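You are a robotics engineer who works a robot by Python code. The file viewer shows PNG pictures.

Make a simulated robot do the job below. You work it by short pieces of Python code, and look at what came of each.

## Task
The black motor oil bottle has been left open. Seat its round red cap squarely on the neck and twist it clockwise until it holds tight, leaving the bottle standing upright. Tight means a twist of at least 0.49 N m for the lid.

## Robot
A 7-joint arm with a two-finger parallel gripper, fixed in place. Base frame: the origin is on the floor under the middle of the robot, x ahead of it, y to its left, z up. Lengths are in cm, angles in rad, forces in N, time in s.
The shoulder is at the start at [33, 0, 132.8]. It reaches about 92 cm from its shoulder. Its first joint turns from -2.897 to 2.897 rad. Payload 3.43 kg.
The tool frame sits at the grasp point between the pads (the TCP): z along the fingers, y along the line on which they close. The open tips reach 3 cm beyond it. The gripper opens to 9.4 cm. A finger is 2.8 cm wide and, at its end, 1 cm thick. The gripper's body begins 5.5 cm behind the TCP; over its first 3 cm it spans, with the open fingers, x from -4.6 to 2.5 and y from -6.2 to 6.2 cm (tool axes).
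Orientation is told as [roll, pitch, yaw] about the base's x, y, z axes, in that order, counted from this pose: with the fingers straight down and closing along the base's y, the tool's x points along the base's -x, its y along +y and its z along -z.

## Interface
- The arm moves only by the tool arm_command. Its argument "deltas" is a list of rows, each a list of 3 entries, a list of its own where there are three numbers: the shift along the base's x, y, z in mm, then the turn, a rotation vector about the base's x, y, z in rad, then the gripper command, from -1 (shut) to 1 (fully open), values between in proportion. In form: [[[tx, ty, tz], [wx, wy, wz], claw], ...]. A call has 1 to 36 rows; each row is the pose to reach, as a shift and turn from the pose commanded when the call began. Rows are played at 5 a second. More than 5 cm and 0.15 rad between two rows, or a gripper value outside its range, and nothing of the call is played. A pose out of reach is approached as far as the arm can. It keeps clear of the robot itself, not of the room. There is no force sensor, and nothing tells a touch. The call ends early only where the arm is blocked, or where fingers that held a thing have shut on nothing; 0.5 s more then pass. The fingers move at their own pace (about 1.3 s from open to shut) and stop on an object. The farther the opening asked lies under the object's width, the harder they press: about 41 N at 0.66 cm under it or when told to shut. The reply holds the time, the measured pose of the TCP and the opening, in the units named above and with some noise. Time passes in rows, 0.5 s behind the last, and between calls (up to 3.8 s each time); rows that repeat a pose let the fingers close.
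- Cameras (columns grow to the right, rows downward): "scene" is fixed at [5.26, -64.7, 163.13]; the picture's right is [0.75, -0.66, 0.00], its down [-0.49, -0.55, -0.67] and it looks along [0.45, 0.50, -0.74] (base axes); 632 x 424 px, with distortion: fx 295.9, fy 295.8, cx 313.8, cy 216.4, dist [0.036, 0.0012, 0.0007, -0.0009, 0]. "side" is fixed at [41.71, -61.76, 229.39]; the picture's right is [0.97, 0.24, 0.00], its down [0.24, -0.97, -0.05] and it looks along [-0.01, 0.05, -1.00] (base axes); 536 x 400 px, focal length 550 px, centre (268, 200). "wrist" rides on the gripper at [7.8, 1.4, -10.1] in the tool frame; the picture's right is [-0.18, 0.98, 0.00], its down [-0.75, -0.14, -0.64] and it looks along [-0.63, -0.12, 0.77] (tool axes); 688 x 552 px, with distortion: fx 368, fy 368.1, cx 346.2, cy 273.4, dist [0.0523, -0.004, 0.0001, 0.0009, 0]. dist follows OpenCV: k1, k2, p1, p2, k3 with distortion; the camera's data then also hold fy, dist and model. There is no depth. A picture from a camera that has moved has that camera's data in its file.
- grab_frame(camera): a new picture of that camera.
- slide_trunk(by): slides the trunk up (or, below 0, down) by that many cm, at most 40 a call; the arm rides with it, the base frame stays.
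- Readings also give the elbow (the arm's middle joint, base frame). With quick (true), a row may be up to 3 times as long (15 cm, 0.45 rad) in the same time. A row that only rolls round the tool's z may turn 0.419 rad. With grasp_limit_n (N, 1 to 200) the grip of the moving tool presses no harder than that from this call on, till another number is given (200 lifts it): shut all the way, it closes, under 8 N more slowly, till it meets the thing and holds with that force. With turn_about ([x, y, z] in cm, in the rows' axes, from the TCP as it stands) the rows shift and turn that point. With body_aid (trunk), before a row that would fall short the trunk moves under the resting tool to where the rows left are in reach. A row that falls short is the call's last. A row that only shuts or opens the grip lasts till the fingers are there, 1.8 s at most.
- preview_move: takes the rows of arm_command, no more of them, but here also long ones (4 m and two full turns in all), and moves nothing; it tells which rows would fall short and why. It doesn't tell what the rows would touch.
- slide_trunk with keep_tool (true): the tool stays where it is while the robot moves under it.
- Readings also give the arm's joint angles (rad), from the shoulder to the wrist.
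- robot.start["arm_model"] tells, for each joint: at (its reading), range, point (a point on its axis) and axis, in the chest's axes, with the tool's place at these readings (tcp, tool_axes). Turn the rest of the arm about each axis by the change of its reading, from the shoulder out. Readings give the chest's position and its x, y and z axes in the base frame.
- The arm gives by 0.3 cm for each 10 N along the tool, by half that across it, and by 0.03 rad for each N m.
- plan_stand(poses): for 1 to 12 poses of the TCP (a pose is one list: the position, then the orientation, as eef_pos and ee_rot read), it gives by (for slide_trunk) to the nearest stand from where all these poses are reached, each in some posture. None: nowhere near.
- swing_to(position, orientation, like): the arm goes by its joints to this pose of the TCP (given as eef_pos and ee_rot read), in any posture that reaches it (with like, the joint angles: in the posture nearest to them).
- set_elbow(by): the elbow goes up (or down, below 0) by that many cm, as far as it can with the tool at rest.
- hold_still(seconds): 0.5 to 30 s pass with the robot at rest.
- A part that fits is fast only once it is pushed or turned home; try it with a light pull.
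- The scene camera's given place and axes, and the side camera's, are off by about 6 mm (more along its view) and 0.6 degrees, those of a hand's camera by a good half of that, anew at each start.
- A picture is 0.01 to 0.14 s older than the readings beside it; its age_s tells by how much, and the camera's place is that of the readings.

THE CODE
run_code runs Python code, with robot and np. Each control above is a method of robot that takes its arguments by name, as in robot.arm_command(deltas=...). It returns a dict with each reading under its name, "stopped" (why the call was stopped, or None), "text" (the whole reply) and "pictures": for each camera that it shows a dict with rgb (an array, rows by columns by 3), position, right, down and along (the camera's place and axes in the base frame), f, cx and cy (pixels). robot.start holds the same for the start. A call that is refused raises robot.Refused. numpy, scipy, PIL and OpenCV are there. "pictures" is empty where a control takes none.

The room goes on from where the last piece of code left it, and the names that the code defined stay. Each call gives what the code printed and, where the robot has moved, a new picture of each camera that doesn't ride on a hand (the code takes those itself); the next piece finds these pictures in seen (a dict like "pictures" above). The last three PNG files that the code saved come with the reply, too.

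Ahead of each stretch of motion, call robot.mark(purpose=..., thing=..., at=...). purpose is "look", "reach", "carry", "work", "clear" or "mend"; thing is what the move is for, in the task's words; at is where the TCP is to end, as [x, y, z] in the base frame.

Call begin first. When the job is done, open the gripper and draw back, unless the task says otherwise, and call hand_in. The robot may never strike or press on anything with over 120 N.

Request:
begin()

```text
The code runs in /workdir/runs/start0.
time_s: 0.0
eef_pos: [-0.12, -47.26, 132.23]
ee_rot: [0.0, -0.001, 0.001]
gripper_width: 9.4
joint angles: [1.515, 1.894, 1.388, 1.497, 1.255, 1.766, 0.068]
elbow: [31.43, -34.83, 145.62]
trunk travel left (down, up): [-52.3, 8.7]
chest position: [32.98, -0.02, 132.85]
chest axes: [[1.0, 0.0002, 0.0], [-0.0002, 1.0, 0.0001], [0.0, -0.0001, 1.0]]
at 0 s; pictures: scene, side
```

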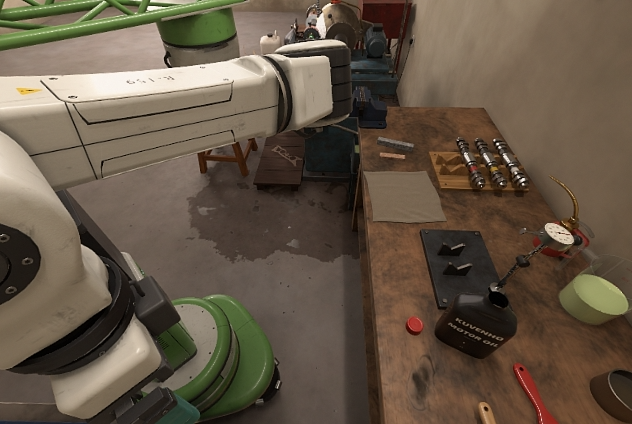

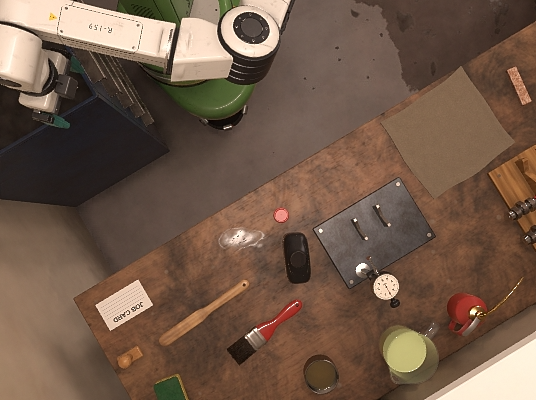

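```python
from PIL import Image
import cv2, json
s=robot.start
print(s.keys())
for k,v in s.items():
    if k not in('pictures','text'): print(k,v)
for c,p in s['pictures'].items():
    print(c,{k:v for k,v in p.items() if k!='rgb'})
def crop(p,box,sc,name):
    im=Image.fromarray(np.asarray(p['rgb']).astype(np.uint8)).crop(box)
    im=im.resize((im.width*sc,im.height*sc),Image.BICUBIC); im.save(name)
crop(s['pictures']['scene'],(390,250,550,380),6,'a.png')
crop(s['pictures']['side'],(240,190,360,300),8,'b.png')
w=robot.grab_frame(camera='wrist')
print({k:v for k,v in w['pictures']['wrist'].items() if k!='rgb'})
Image.fromarray(w['pictures']['wrist']['rgb']).save('c.png')
```

```text
dict_keys(['stopped', 'text', 'time_s', 'eef_pos', 'ee_rot', 'gripper_width', 'joint angles', 'elbow', 'trunk travel left (down, up)', 'chest position', 'chest axes', 'pictures', 'arm_model'])
stopped None
time_s 0.0
eef_pos [-0.12, -47.26, 132.23]
ee_rot [0.0, -0.001, 0.001]
gripper_width 9.4
joint angles [1.515, 1.894, 1.388, 1.497, 1.255, 1.766, 0.068]
elbow [31.43, -34.83, 145.62]
trunk travel left (down, up) [-52.3, 8.7]
chest position [32.98, -0.02, 132.85]
chest axes [[1.0, 0.0002, 0.0], [-0.0002, 1.0, 0.0001], [0.0, -0.0001, 1.0]]
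arm_model {'at': [1.5146, 1.89421, 1.38823, 1.49819, 1.25472, 1.76627, 0.06807], 'range': [[-2.86234, 2.86234], [-1.15192, 2.16421], [-2.56563, 2.56563], [0.03491, 2.56563], [-2.86234, 2.86234], [-2.00713, 2.00713], [-3.00197, 3.00197]], 'point': [[0.0, 0.02, 10.02], [0.0, 0.01, 0.02], [0.59, -10.52, 3.56], [-1.72, -35.1, 12.46], [-11.56, -39.34, 15.66], [-33.02, -47.27, 20.01], [-33.02, -47.26, 13.01]], 'axis': [[0.0, -0.0001, -1.0], [-0.9984, -0.0562, 0.0], [0.0532, -0.9466, 0.3179], [-0.1637, -0.3223, -0.9324], [-0.9786, -0.0662, 0.1947], [0.0675, -0.9977, -0.0004], [-0.0005, 0.0004, -1.0]], 'slides': [False, False, False, False, False, False, False], 'tcp': [-33.03, -47.26, -0.49], 'tool_axes': [[-1.0, 0.0005, 0.0005], [0.0005, 1.0, 0.0004], [-0.0005, 0.0004, -1.0]]}
scene {'position': array([  5.26, -64.7 , 163.13]), 'right': array([ 0.7483, -0.6633,  0.    ]), 'down': array([-0.4913, -0.5542, -0.6719]), 'along': array([ 0.4457,  0.5028, -0.7406]), 'f': 295.9, 'cx': 313.8, 'cy': 216.4, 'fy': 295.8, 'dist': array([ 0.036 ,  0.0012,  0.0007, -0.0009,  0.    ]), 'model': 'radial', 'age_s': 0.079}
wrist {'position': array([ -7.87, -45.89, 142.44]), 'right': array([ 1.845e-01,  9.829e-01, -3.000e-04]), 'down': array([ 0.7532, -0.1411,  0.6424]), 'along': array([ 0.6314, -0.1187, -0.7663]), 'f': 368.0, 'cx': 346.2, 'cy': 273.4, 'fy': 368.1, 'dist': array([ 0.0523, -0.004 ,  0.0001,  0.0009,  0.    ]), 'model': 'radial', 'age_s': 0.083}
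side {'position': array([ 41.71, -61.76, 229.39]), 'right': array([0.9709, 0.2394, 0.    ]), 'down': array([ 0.2391, -0.9698, -0.0478]), 'along': array([-0.0114,  0.0464, -0.9989]), 'f': 549.5, 'cx': 268.0, 'cy': 200.0, 'age_s': 0.075}
{'position': array([ -7.87, -45.89, 142.44]), 'right': array([ 1.845e-01,  9.829e-01, -3.000e-04]), 'down': array([ 0.7532, -0.1411,  0.6424]), 'along': array([ 0.6314, -0.1187, -0.7663]), 'f': 368.0, 'cx': 346.2, 'cy': 273.4, 'fy': 368.1, 'dist': array([ 0.0523, -0.004 ,  0.0001,  0.0009,  0.    ]), 'model': 'radial', 'age_s': 0.083}
at 0 s; pictures: a.png, b.png, c.png
```

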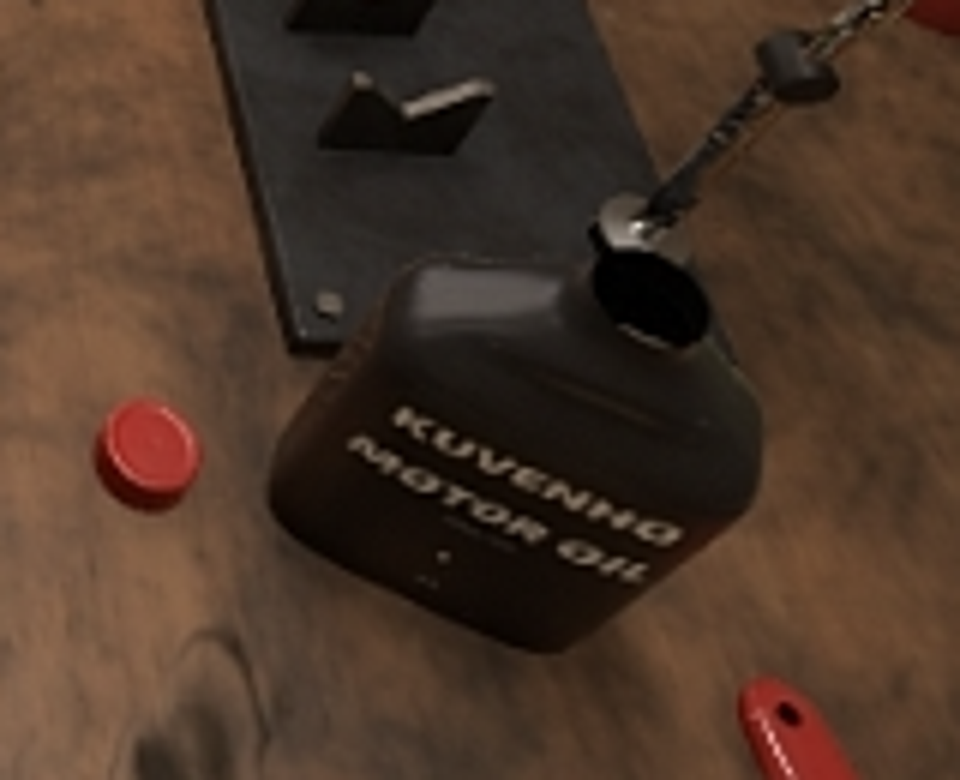

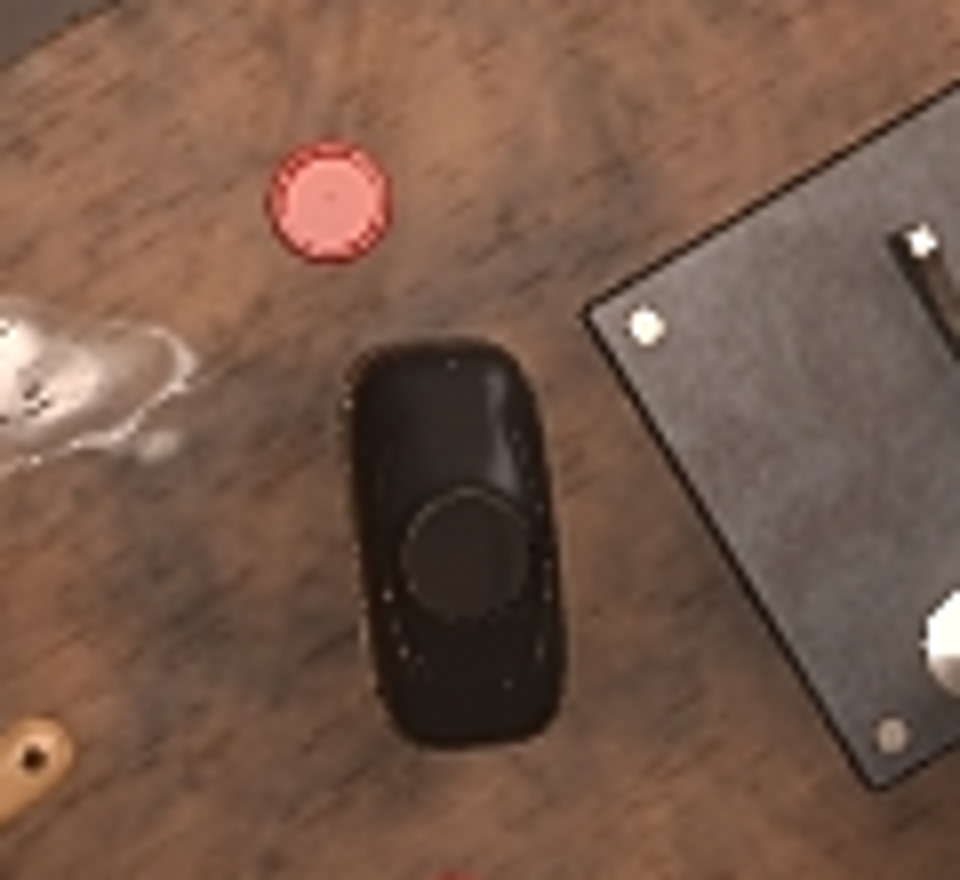

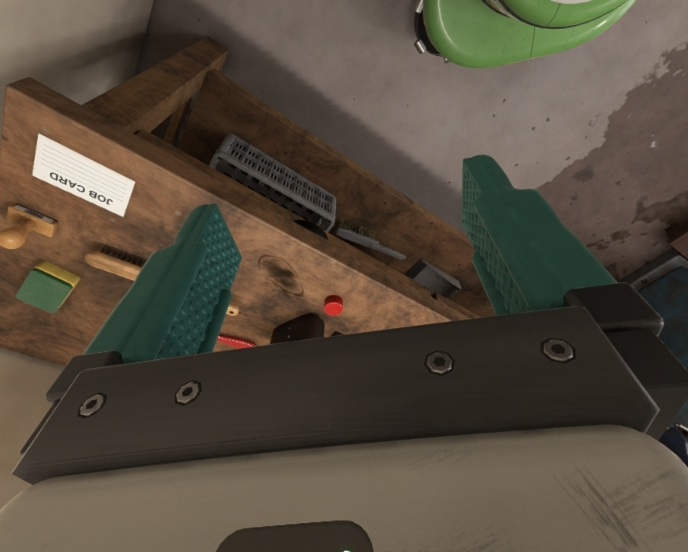

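```python
def ray(p,u,v):
    K=np.array([[p['f'],0,p['cx']],[0,p.get('fy',p['f']),p['cy']],[0,0,1.]])
    d=np.array(p.get('dist',np.zeros(5)),float)
    x,y=cv2.undistortPoints(np.array([[[u,v]]],float),K,d)[0,0]
    r=np.array(p['right'])*x+np.array(p['down'])*y+np.array(p['along'])
    return np.array(p['position'],float),r/np.linalg.norm(r)
def proj(p,P):
    P=np.atleast_2d(np.array(P,float))-np.array(p['position'])
    R=np.array([p['right'],p['down'],p['along']])
    Q=P@R.T
    K=np.array([[p['f'],0,p['cx']],[0,p.get('fy',p['f']),p['cy']],[0,0,1.]])
    d=np.array(p.get('dist',np.zeros(5)),float)
    return cv2.projectPoints(Q,np.zeros(3),np.zeros(3),K,d)[0][:,0]
def tri(rs):
    A=np.zeros((3,3));b=np.zeros(3)
    for o,d in rs:
        M=np.eye(3)-np.outer(d,d);A+=M;b+=M@o
    P=np.linalg.solve(A,b)
    return P,[float(np.linalg.norm(np.cross(P-o,d))) for o,d in rs]
def onz(p,u,v,z):
    o,d=ray(p,u,v);return o+d*(z-o[2])/d[2]
np.set_printoptions(precision=3,suppress=True)
S=s['pictures']['scene'];D=s['pictures']['side'];W=s['pictures']['wrist']
sc=lambda x,y:(390+(x+.5)/6-.5,250+(y+.5)/6-.5)
sd=lambda x,y:(240+(x+.5)/8-.5,190+(y+.5)/8-.5)
print('cap',tri([ray(S,*sc(152,443)),ray(D,*sd(329,202))]))
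print('cap3',tri([ray(S,*sc(152,443)),ray(D,*sd(329,202)),ray(W,333.5,308)]))
print('neck',tri([ray(S,*sc(651,298)),ray(D,*sd(467,553))]))
print('screw',tri([ray(S,*sc(329,302)),ray(D,*sd(646,326))]))
print('plate corner',tri([ray(S,*sc(293,340)),ray(D,*sd(587,314))]))
print('cloth corner',tri([ray(S,372,221),ray(D,380,122)]),tri([ray(S,446,221),ray(D,435,198)]))
print('dial',tri([ray(S,558,233),ray(D,386,287)]))
crop(W,(250,250,400,360),6,'c.png')
crop(S,(380,160,632,424),4,'a.png')
crop(D,(200,140,536,400),3,'b.png')
```

```text
cap (array([ 44.176, -58.484,  90.078]), [0.3169416621454047, 0.3169416621454235])
cap3 (array([ 44.267, -58.412,  89.631]), [0.38894777837909444, 0.2804731655204901, 0.11936699812446715])
neck (array([ 49.694, -67.5  , 109.67 ]), [0.47754398127061565, 0.4775439812705894])
screw (array([ 54.772, -59.898,  90.797]), [0.31060571089235445, 0.31060571089237127])
plate corner (array([ 52.987, -59.858,  89.389]), [0.21351647494889847, 0.21351647494890214])
cloth corner (array([ 63.335, -28.658,  88.609]), [0.06271547002991383, 0.06271547002991279]) (array([ 81.575, -44.695,  88.733]), [0.2164828041241985, 0.21648280412418724])
dial (array([ 68.365, -68.335, 115.192]), [0.2502799163689929, 0.25027991636897257])
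at 0 s; pictures: c.png, a.png, b.png
```

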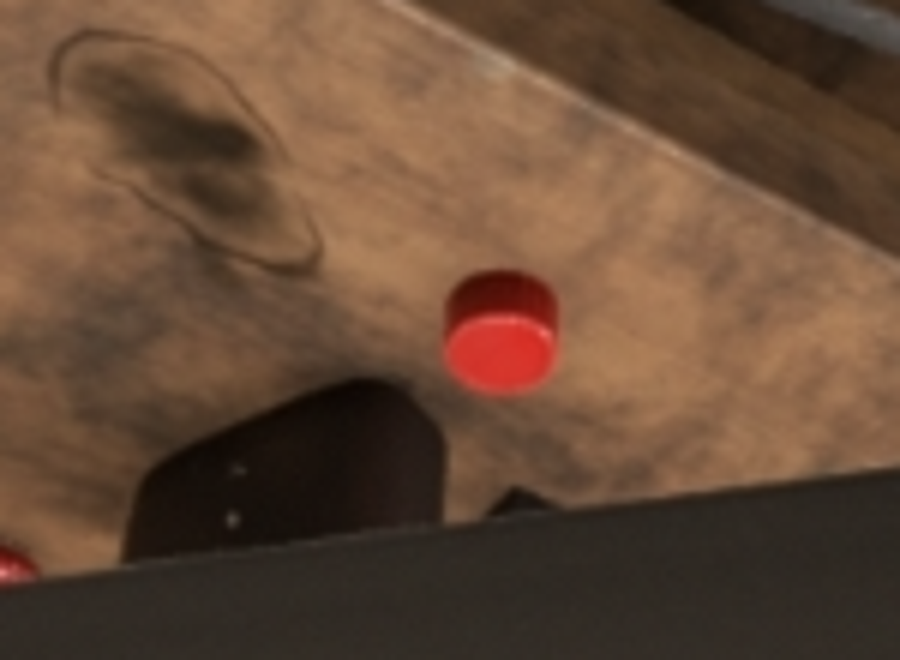

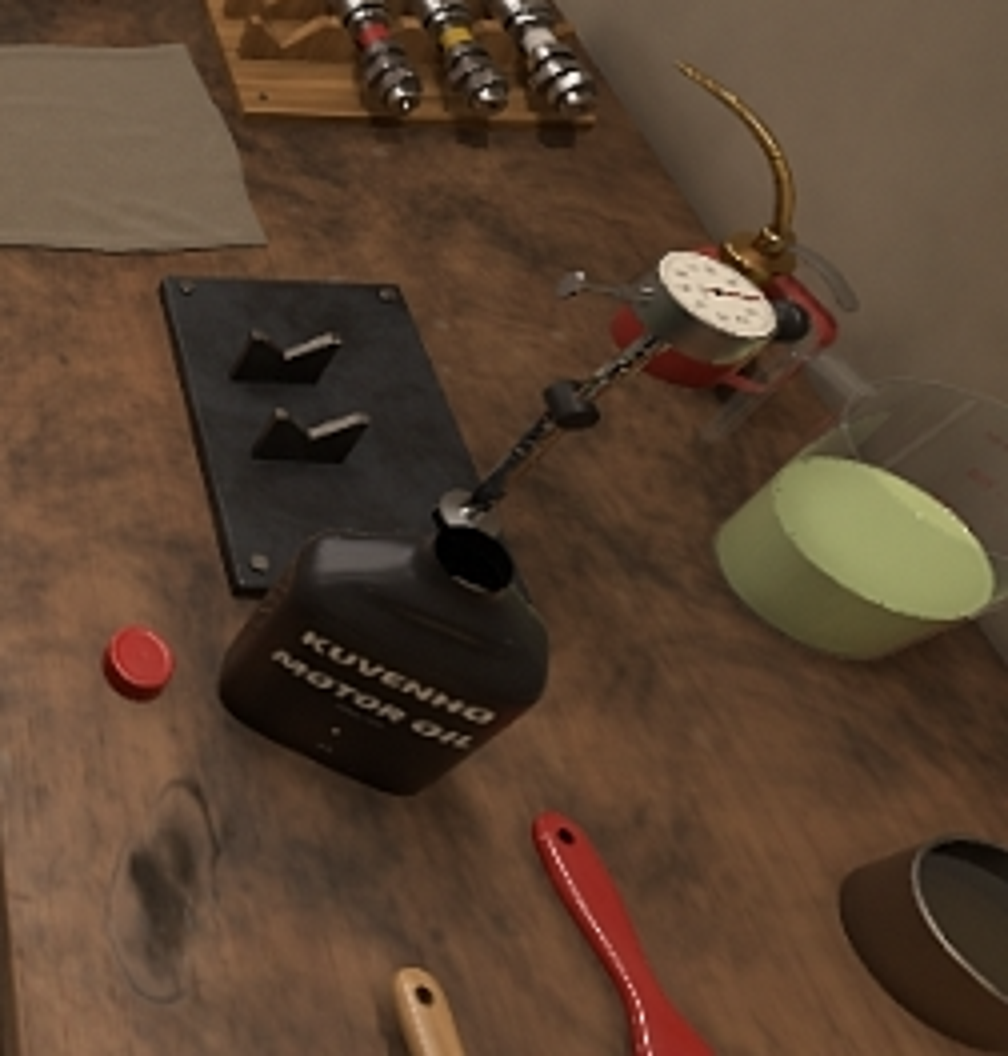

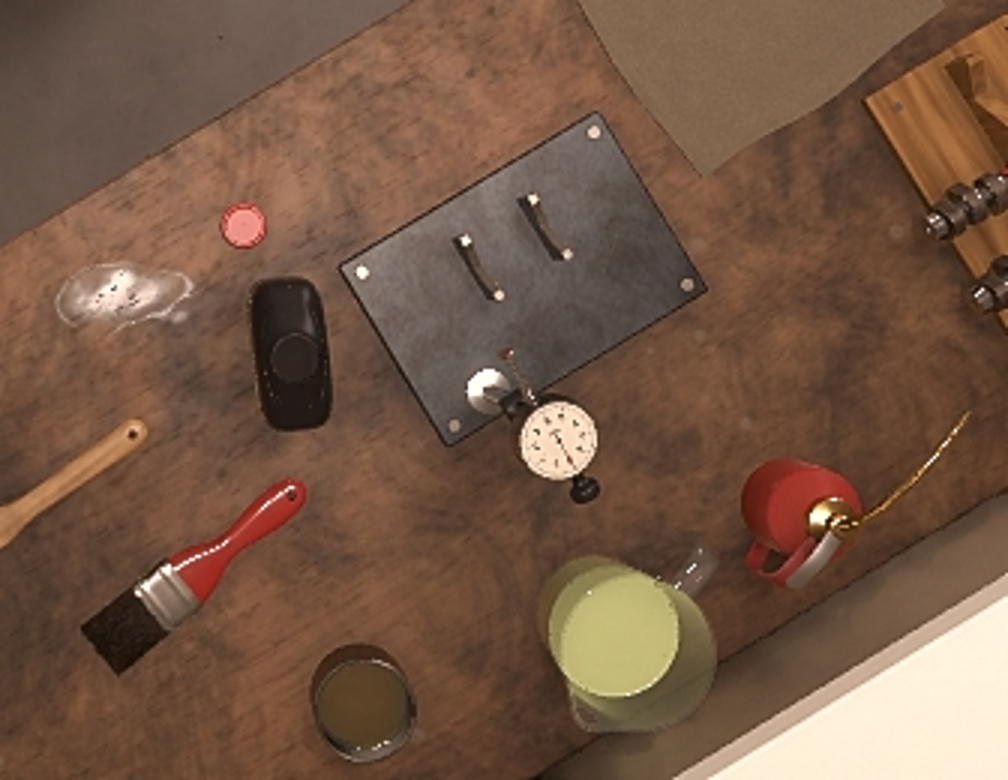

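```python
crop(D,(0,0,160,150),6,'a.png')
crop(S,(0,230,260,424),4,'b.png')
capc=onz(D,*sd(329,202),90.1);print(capc)
for q in [(345,400),(352,370),(375,347),(420,338),(480,338),(520,355),(540,400),(568,660),(560,720),(530,742),(430,750),(395,735),(378,690)]:
    P=onz(D,*sd(*q),103);P2=onz(D,*sd(*q),89);print(q,P,np.linalg.norm((P-capc)[:2]),np.linalg.norm((P2-capc)[:2]))
from scipy.spatial.transform import Rotation as Rot
am=s['arm_model']
def fk(q,chest=np.array([32.98,-0.02,132.85])):
    R=np.eye(3);t=np.zeros(3);pts=[]
    for i in range(7):
        a=np.array(am['axis'][i]);a/=np.linalg.norm(a);p=np.array(am['point'][i])
        pts.append(R@p+t+chest)
        Ri=Rot.from_rotvec(a*(q[i]-am['at'][i])).as_matrix()
        t=R@(p-Ri@p)+t;R=R@Ri
    return R@np.array(am['tcp'])+t+chest,R@np.array(am['tool_axes']).T,pts
print(fk(s['joint angles']))
for yaw in (0,-1.2,2.0):
    r=robot.preview_move(deltas=[[[440,-90,-150],[0,0,yaw],1]])
    print(r)
```

```text
[ 44.142 -58.169  90.1  ]
(345, 400) [ 45.715 -63.907 103.   ] 5.949473582712842 6.306705098280019
(352, 370) [ 45.706 -63.024 103.   ] 5.101114800535746 5.383458084229128
(375, 347) [ 46.19  -62.227 103.   ] 4.545148212633509 4.83316184809535
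(420, 338) [ 47.383 -61.667 103.   ] 4.768436802436984 5.2089966179862195
(480, 338) [ 49.055 -61.255 103.   ] 5.8015135503033255 6.4785203292876945
(520, 355) [ 50.285 -61.453 103.   ] 6.9654685196938955 7.801695307253544
(540, 400) [ 51.146 -62.568 103.   ] 8.270781215295415 9.216021632733492
(568, 660) [ 53.675 -69.586 103.   ] 14.873766061148377 16.395151953364312
(560, 720) [ 53.856 -71.299 103.   ] 16.332369116637143 17.98763049124245
(530, 742) [ 53.171 -72.112 103.   ] 16.61055149009798 18.268376495821663
(430, 750) [ 50.45  -73.016 103.   ] 16.131813821174845 17.66255597630624
(395, 735) [ 49.378 -72.842 103.   ] 15.579065783007469 17.025041746258655
(378, 690) [ 48.602 -71.716 103.   ] 14.262057446114381 15.552909494316467
(array([ -0.069, -47.302, 132.37 ]), array([[-1.   , -0.   , -0.001],
       [-0.   ,  1.   ,  0.   ],
       [ 0.001,  0.001, -1.   ]]), [array([ 32.98,   0.  , 142.87]), array([ 32.98,  -0.01, 132.87]), array([ 33.566, -10.541, 136.408]), array([ 31.246, -35.122, 145.303]), array([ 21.411, -39.369, 148.508]), array([ -0.041, -47.315, 152.87 ]), array([ -0.047, -47.304, 145.87 ])])
{'stopped': None, 'text': 'every row is in reach', 'every row is in reach': '', 'pictures': {}}
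{'stopped': None, 'text': 'every row is in reach', 'every row is in reach': '', 'pictures': {}}
{'stopped': None, 'text': 'every row is in reach', 'every row is in reach': '', 'pictures': {}}
at 0 s; pictures: scene, side, a.png, b.png
```

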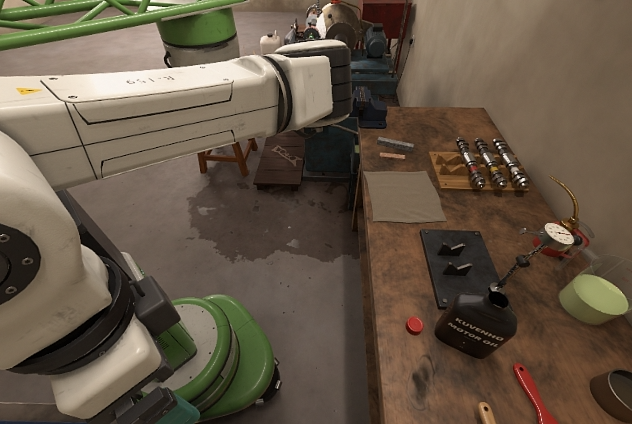

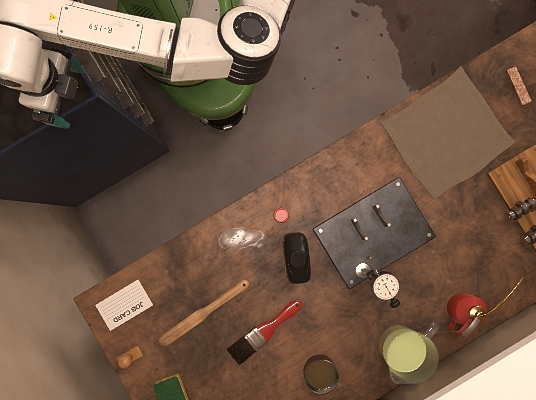

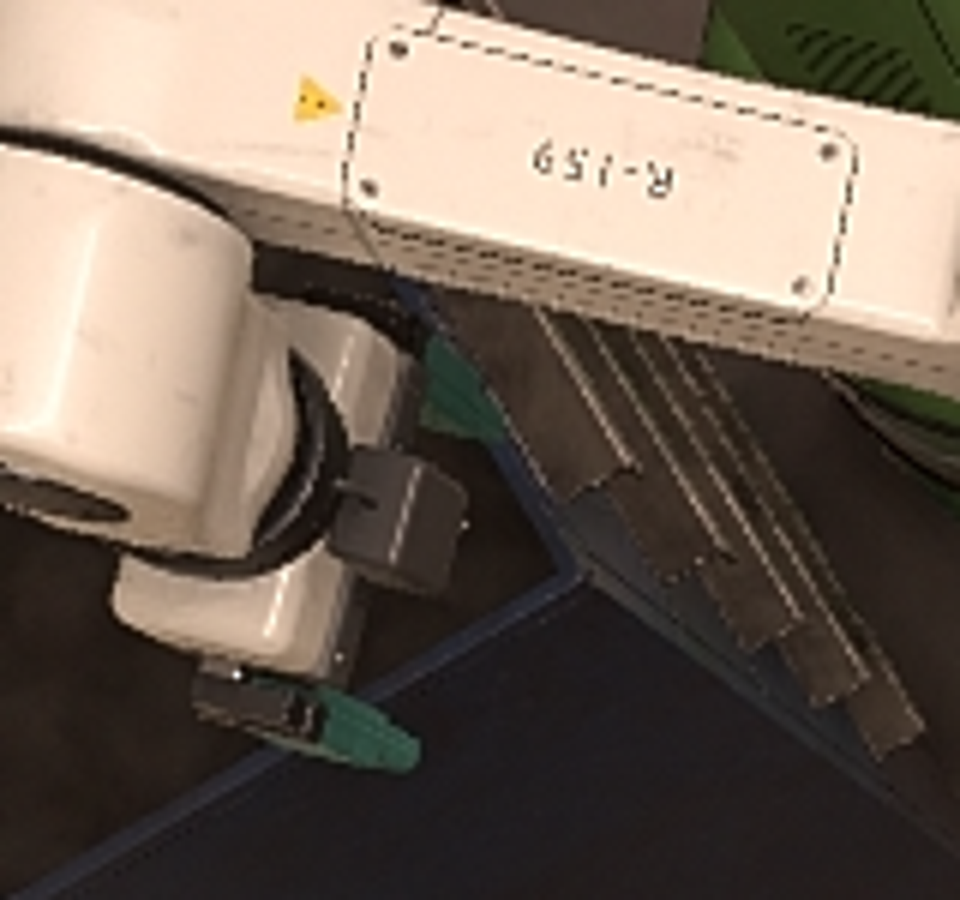

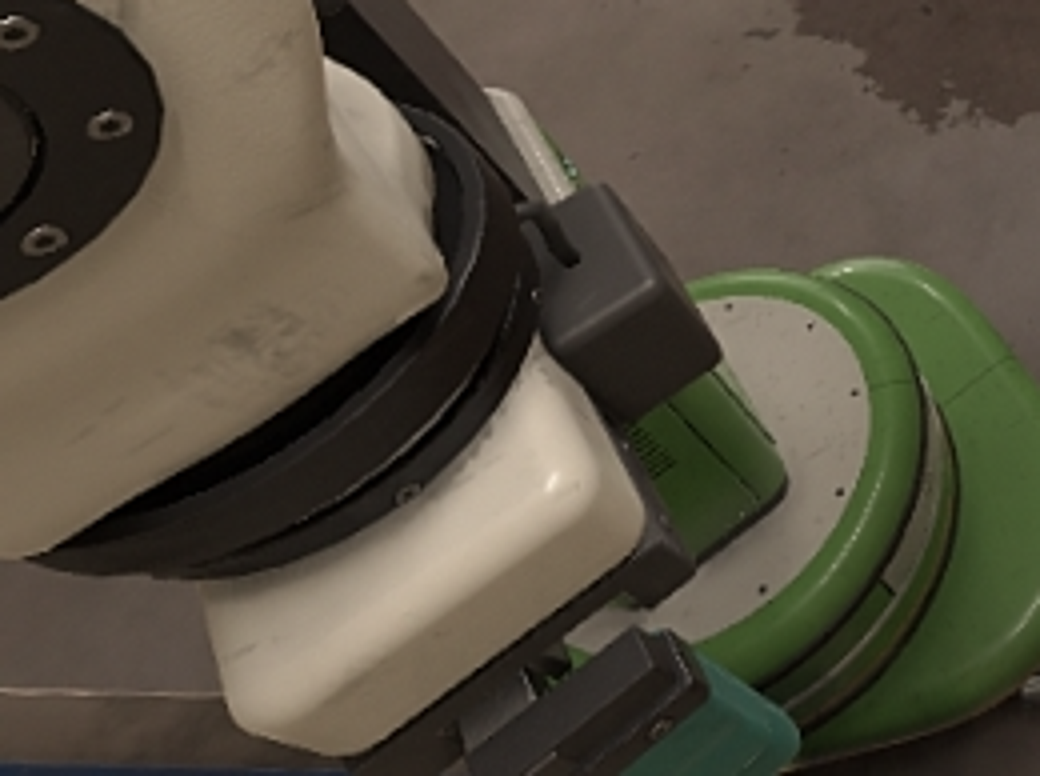

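```python
R0=np.diag([-1.,1,-1])
def Rof(rpy): return Rot.from_euler('xyz',rpy).as_matrix()@R0
def overlay(p,box,scl,curves,name,gamma=1.0):
    a=np.asarray(p['rgb']).astype(float)
    a=(255*(a/255)**gamma).astype(np.uint8)
    im=Image.fromarray(a).crop(box);im=np.array(im.resize((im.width*scl,im.height*scl),Image.BICUBIC))
    cols=[(0,255,0),(0,200,255),(255,255,0),(255,0,255),(255,128,0),(255,255,255)]
    for i,c in enumerate(curves):
        uv=(proj(p,c)-np.array(box[:2])+.5)*scl-.5
        cv2.polylines(im,[np.round(uv*16).astype(np.int32)],False,cols[i%6],1,cv2.LINE_AA,4)
    Image.fromarray(im).save(name)
def circ(c,r,n=60):
    t=np.linspace(0,2*np.pi,n);return np.array(c)+np.c_[r*np.cos(t),r*np.sin(t),0*t]
def rect(x0,x1,y0,y1,z): return np.array([[x0,y0,z],[x1,y0,z],[x1,y1,z],[x0,y1,z],[x0,y0,z]],float)
T=lambda P:np.array(P)@Rof(s['ee_rot']).T+np.array(s['eef_pos'])
Ti=lambda P:(np.array(P)-np.array(s['eef_pos']))@Rof(s['ee_rot'])
a=lambda x,y:((x+.5)/6-.5,(y+.5)/6-.5)
b=lambda x,y:((x+.5)/4-.5,230+(y+.5)/4-.5)
for n,pa,pb in [('box top corner -y',(385,565),(648,282)),('box top +y',(415,455),(605,184)),('box bottom -y',(443,592),(720,360)),('body corner',(268,630),(552,482))]:
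    P,e=tri([ray(D,*a(*pa)),ray(S,*b(*pb))]);print(n,Ti(P),e)
cur=[T(rect(-4.6,-2.5,-1.6,1.6,-10.5)),T(rect(-4.6,-2.5,-1.6,1.6,-7.5)),T(rect(-2.5,2.5,-5.3,5.3,-7.3)),T(circ([0,0,-13],4.2)),T(circ([0,0,-11.5],4.0))]
overlay(D,(0,0,160,150),6,cur,'a.png');overlay(S,(0,180,260,424),4,cur,'b.png')
def rr(c,ang,L,Wd,r,z):
    pts=[]
    for k,(sx,sy) in enumerate([(1,1),(-1,1),(-1,-1),(1,-1)]):
        for t in np.linspace(0,np.pi/2,8)+k*np.pi/2:
            pts.append([sx*(L/2-r)+r*np.cos(t),sy*(Wd/2-r)+r*np.sin(t)])
    pts.append(pts[0]);pts=np.array(pts)@np.array([[np.cos(ang),np.sin(ang)],[-np.sin(ang),np.cos(ang)]])+c[:2]
    return np.c_[pts,np.full(len(pts),z)]
c=np.array([49.7,-67.95])
overlay(S,(390,250,550,380),6,[rr(c,np.radians(-72),11.7,5.6,1.7,z) for z in (88.3,100,103,105)]+[circ([*c,109.67],1.75)],'c.png',0.55)
```

```text
box top corner -y [-4.017 -1.331 -8.636] [0.4019218427783752, 0.4019218427783733]
box top +y [-4.112  1.726 -8.465] [0.2423086340683925, 0.24230863406837924]
box bottom -y [-4.058 -1.059 -4.309] [0.3444677359262011, 0.3444677359262135]
body corner [-1.279 -3.804 -8.471] [0.4229839981325646, 0.42298399813256876]
at 0 s; pictures: a.png, b.png, c.png
```

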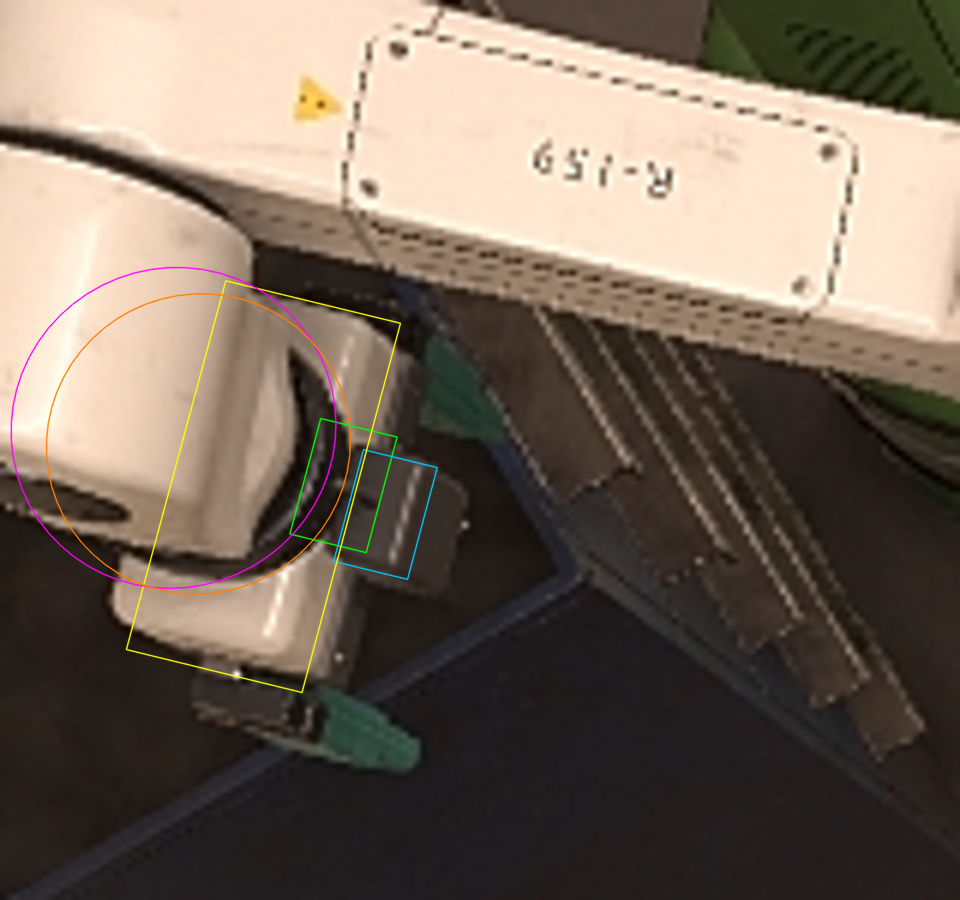

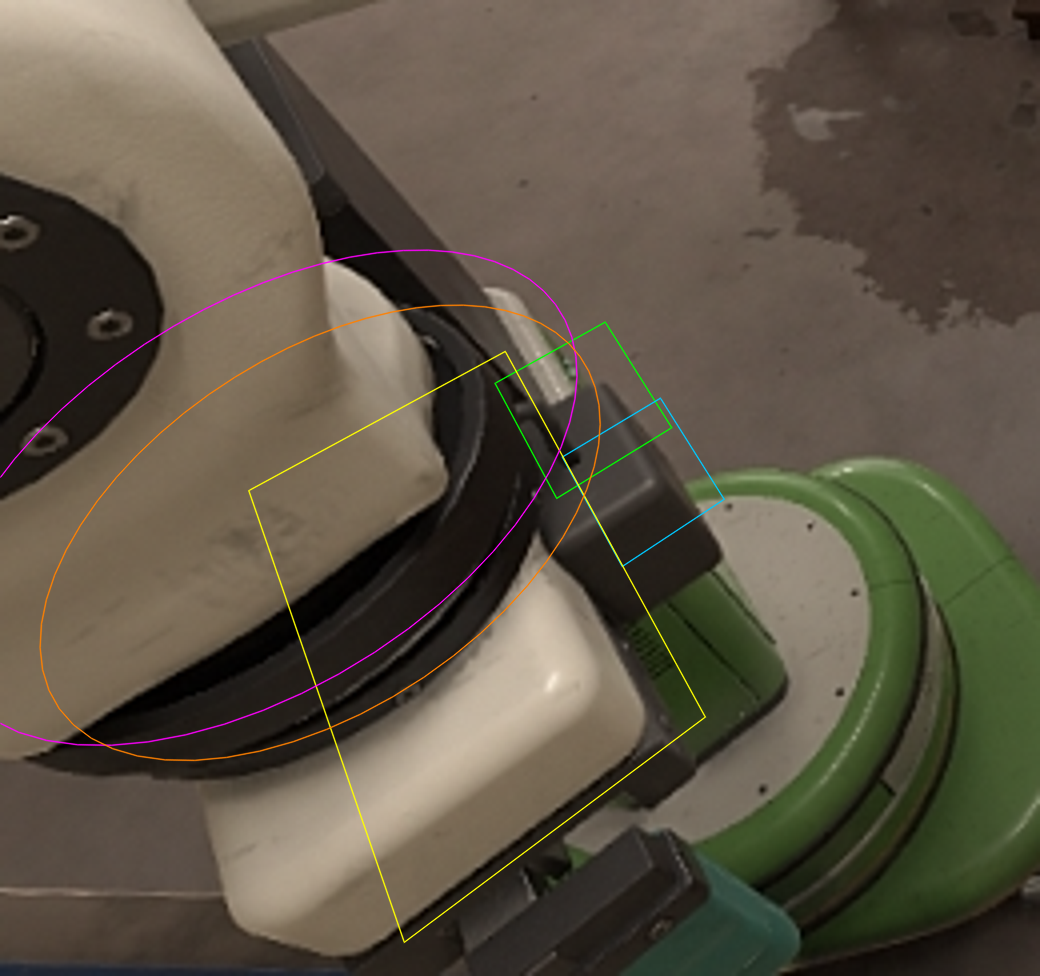

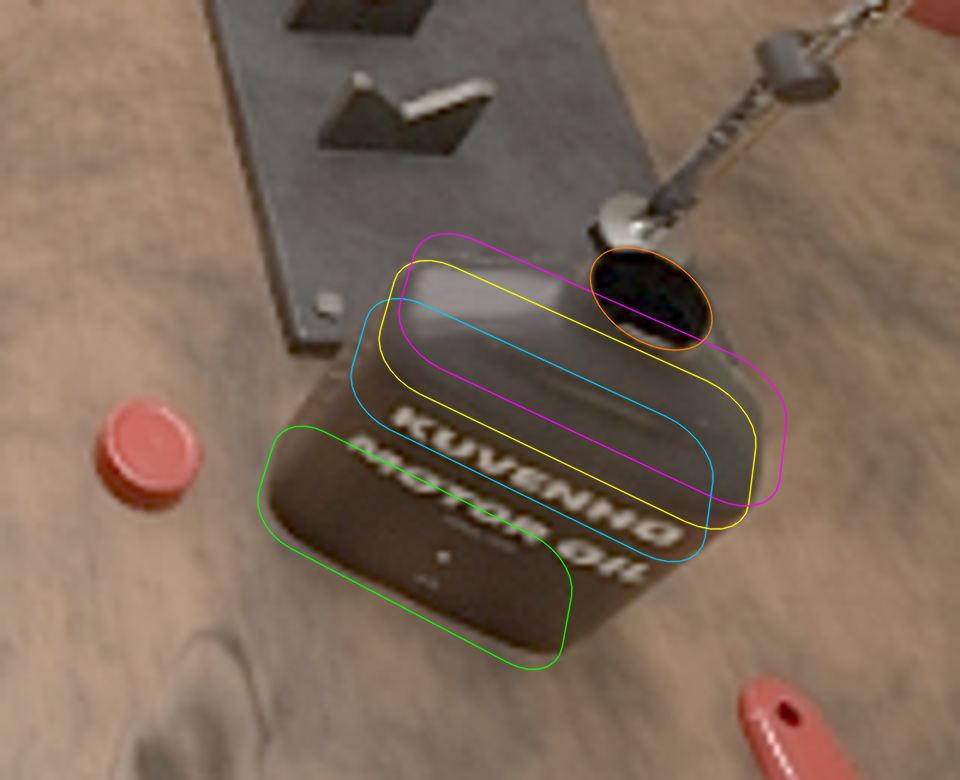

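```python
cmdP=np.array([-0.08,-47.28,132.3]);cmdR=Rot.identity();cmdG=1.0
gw=lambda w:w/9.4*2-1
views=[]
def show(r):
    print({k:r[k] for k in ('stopped','time_s','eef_pos','ee_rot','gripper_width','joint angles','elbow','chest position') if k in r})
def snap(name,n=4):
    rs=[robot.grab_frame(camera='wrist') for _ in range(n)]
    ps=[r['pictures']['wrist'] for r in rs]
    p=dict(ps[-1])
    p['rgb']=np.mean([q['rgb'] for q in ps],0).round().astype(np.uint8)
    for k in('position','right','down','along'):p[k]=np.mean([q[k] for q in ps],0)
    p['raw']=[(q['position'],q['along']) for q in ps];p['keys']=list(rs[-1].keys())
    views.append(p);Image.fromarray(p['rgb']).save(name);return p
def play(poses,**kw):
    global cmdP,cmdR,cmdG
    rows=[[list(map(float,(np.array(P)-cmdP)*10)),list(map(float,rv)),float(g)] for P,rv,g in poses]
    r=robot.arm_command(deltas=rows,**kw)
    cmdP=np.array(poses[-1][0],float);cmdR=Rot.from_rotvec(poses[-1][1])*cmdR;cmdG=poses[-1][2]
    show(r);return r
def ease(n):
    t=np.arange(1,n+1)/n;return t*t*(3-2*t)
def go(P,rv=(0,0,0),g=None,n=10,**kw):
    g=cmdG if g is None else g
    return play([(cmdP+(np.array(P)-cmdP)*e,np.array(rv)*e,cmdG+(g-cmdG)*e) for e in ease(n)],**kw)
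def fixed(cam,n=6):
    ps=[robot.grab_frame(camera=cam)['pictures'][cam] for _ in range(n)]
    p=dict(ps[-1]);p['rgb']=np.mean([q['rgb'] for q in ps],0).round().astype(np.uint8);return p
S0=fixed('scene');D0=fixed('side')
v=snap('w0.png');print(v['raw'],v['keys'])
tgt=np.array([44.0,-57.8,110.0])
robot.mark(purpose='reach',thing='red cap',at=[44.2,-58.4,91.8])
E=ease(18);P0=cmdP.copy()
poses=[(np.r_[P0[:2]+(tgt-P0)[:2]*(1-(1-e)**1.25),P0[2]+(tgt[2]-P0[2])*e**1.6],np.array([0,0,1.5])*e,1+(gw(6.0)-1)*e) for e in E]
r=play(poses)
v=snap('w1.png')
```

```text
[(array([ -7.87, -45.89, 142.44]), array([ 0.631, -0.119, -0.766])), (array([ -7.87, -45.89, 142.44]), array([ 0.631, -0.119, -0.766])), (array([ -7.87, -45.89, 142.44]), array([ 0.631, -0.119, -0.766])), (array([ -7.87, -45.89, 142.44]), array([ 0.631, -0.119, -0.766]))] ['stopped', 'text', 'taken', 'pictures']
{'stopped': None, 'time_s': 4.0, 'eef_pos': [44.14, -57.89, 109.94], 'ee_rot': [0.002, 0.0, 1.5], 'gripper_width': 6.13, 'joint angles': [0.707, 1.623, 1.695, 1.616, 1.522, 1.445, -0.675], 'elbow': [58.98, -26.69, 134.55], 'chest position': [33.0, -0.03, 132.9]}
at 4 s; pictures: scene, side, w0.png, w1.png
```

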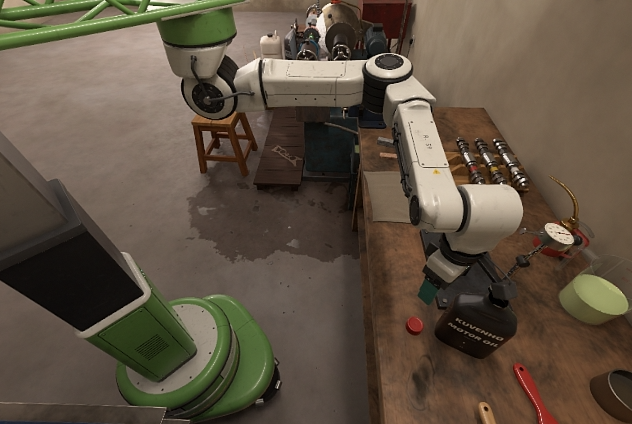

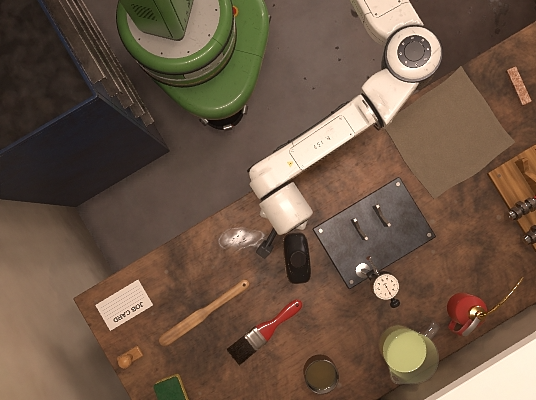

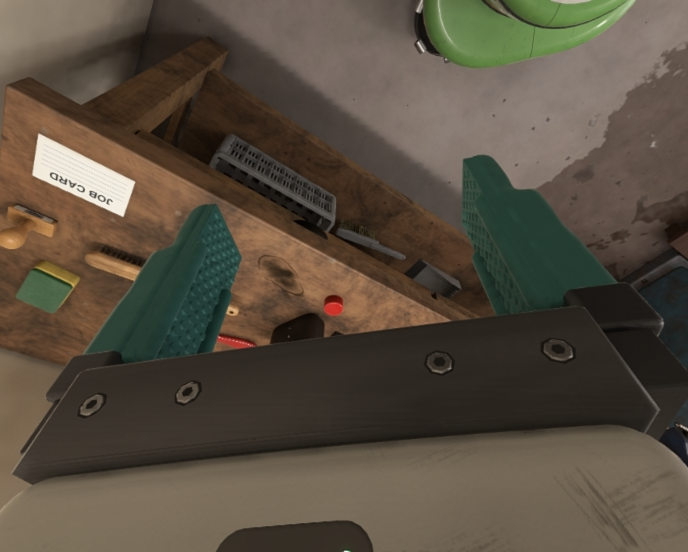

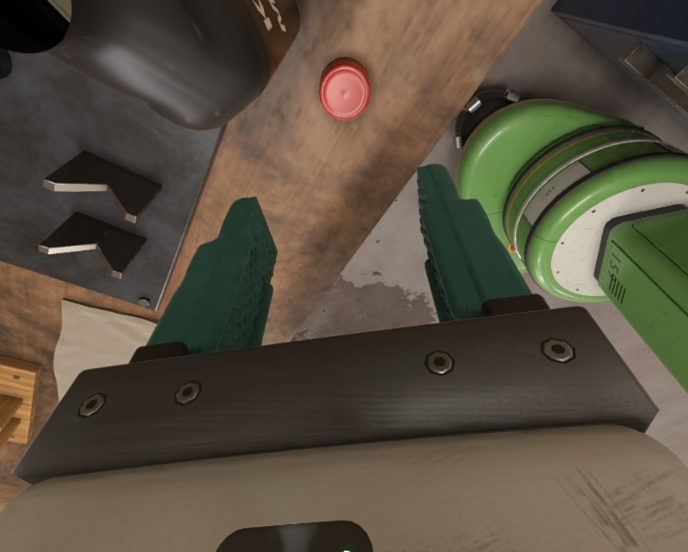

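```python
r1=r
S1=fixed('scene');D1=fixed('side')
v=views[1]
crop(v,(300,40,400,140),9,'c.png')
crop(S1,(390,160,550,380),5,'a.png')
crop(D1,(220,150,350,300),7,'b.png')
print(tri([ray(v,345,92),ray(views[0],333.2,308.6)]))
print(tri([ray(v,345,92),ray(S0,*sc(152,443))]))
print(onz(v,345,92,90),onz(v,345,92,90.5))
print(fk(r['joint angles'],np.array(r['chest position'])))
```

```text
(array([ 43.845, -58.307,  90.107]), [0.032374094795873165, 0.03237409479588625])
(array([ 43.713, -58.738,  91.133]), [0.15683821996358538, 0.1568382199635881])
[ 43.837 -58.311  90.   ] [ 43.805 -58.432  90.5  ]
(array([ 44.084, -57.812, 109.919]), array([[-0.071, -0.997, -0.001],
       [-0.997,  0.071,  0.002],
       [-0.002,  0.001, -1.   ]]), [array([ 33.  ,  -0.01, 142.92]), array([ 33.007,  -0.017, 132.92 ]), array([ 41.452,  -7.235, 133.505]), array([ 58.776, -26.928, 134.396]), array([ 54.421, -37.163, 133.251]), array([ 44.104, -57.848, 130.419]), array([ 44.094, -57.829, 123.419])])
at 4 s; pictures: c.png, a.png, b.png
```

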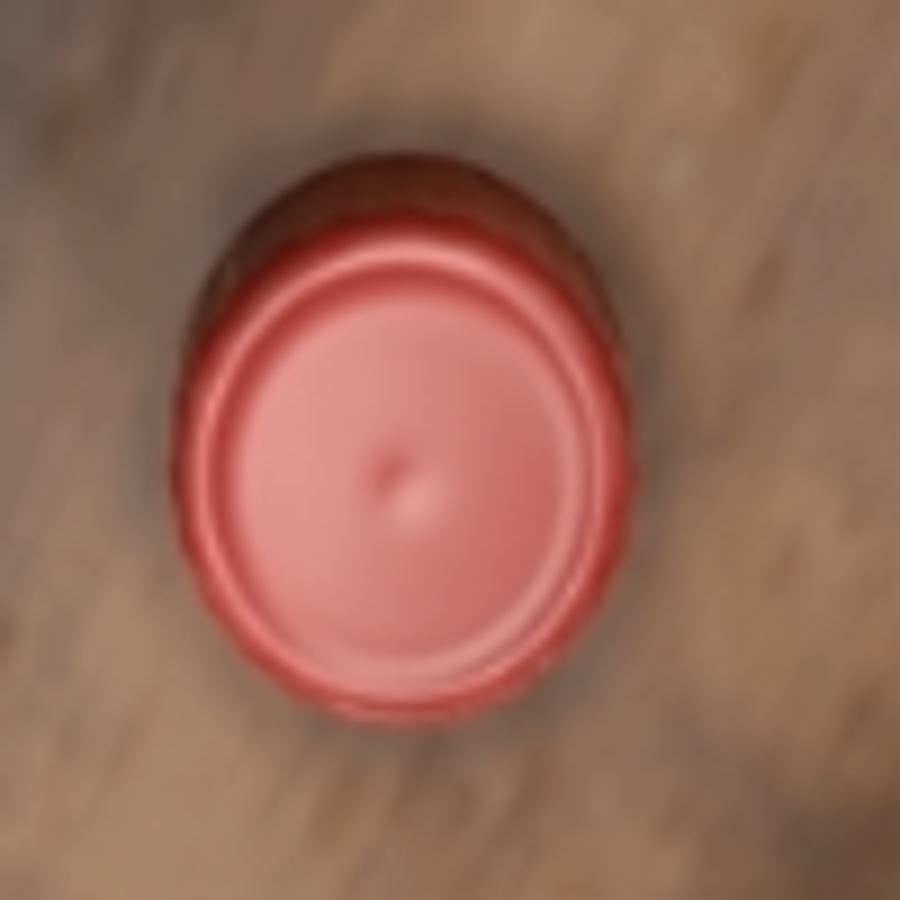

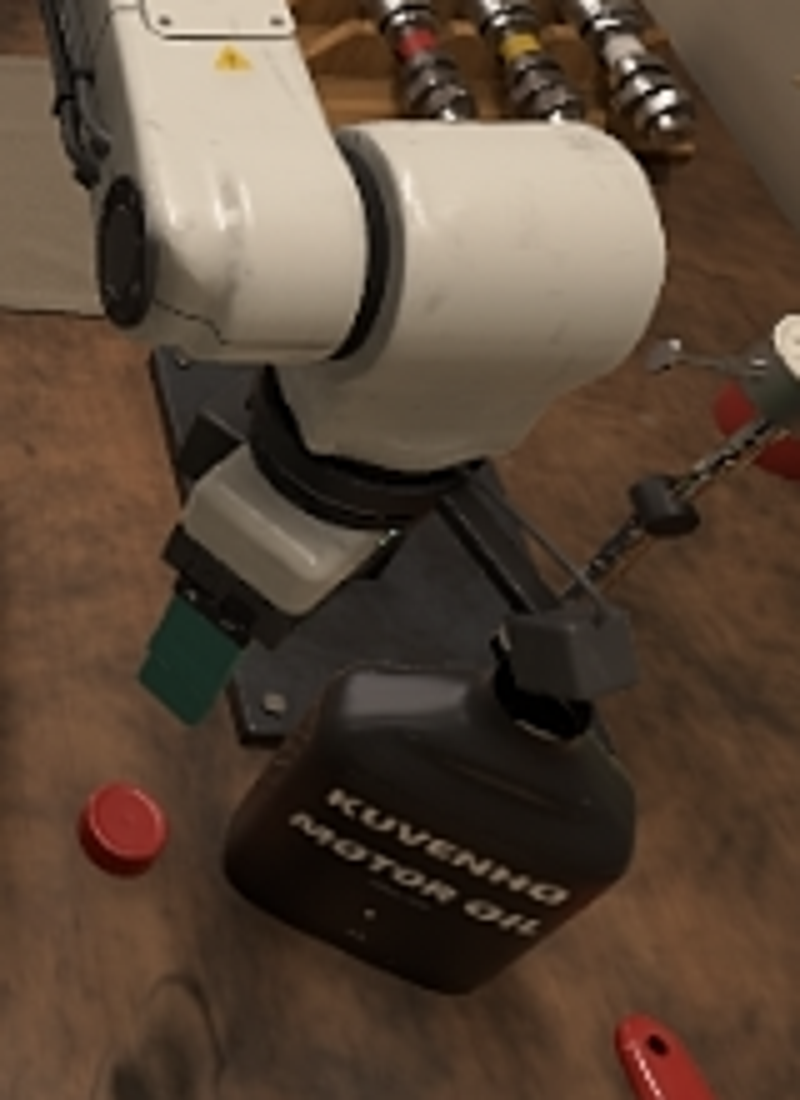

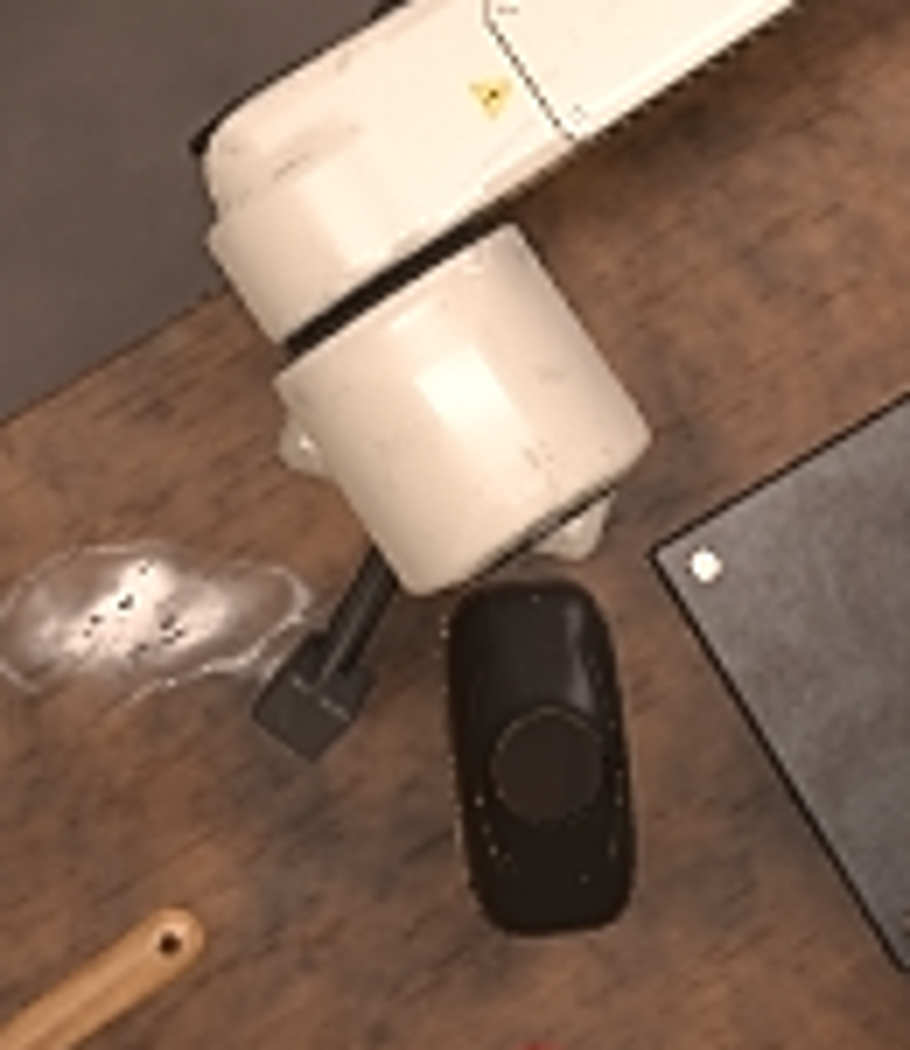

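```python
def toolcam(p,r):
    R=Rof(r['ee_rot']);q=dict(p)
    q['position']=(p['position']-np.array(r['eef_pos']))@R
    for k in('right','down','along'):q[k]=p[k]@R
    return q
t0=toolcam(views[0],s);t1=toolcam(views[1],r1)
for t in(t0,t1):print([t[k] for k in('position','right','down','along')])
def fing(w):
    c=[]
    for sg in(-1,1):
        y=sg*w/2
        c.append(np.array([[1.4,y,-3],[1.4,y,3],[-1.4,y,3],[-1.4,y,-3]]))
        c.append(np.array([[1.4,y,3],[1.4,y+sg,3],[-1.4,y+sg,3],[-1.4,y,3]]))
    return c
overlay(t0,(130,130,590,380),3,fing(9.4),'a.png',0.7)
overlay(t1,(130,130,590,380),3,fing(6.13),'b.png',0.7)
```

```text
[array([  7.738,   1.378, -10.218]), array([-0.185,  0.983,  0.   ]), array([-0.754, -0.142, -0.642]), array([-0.631, -0.119,  0.767])]
[array([  7.799,   1.703, -10.037]), array([-0.184,  0.983, -0.   ]), array([-0.753, -0.141, -0.643]), array([-0.632, -0.118,  0.766])]
at 4 s; pictures: a.png, b.png
```

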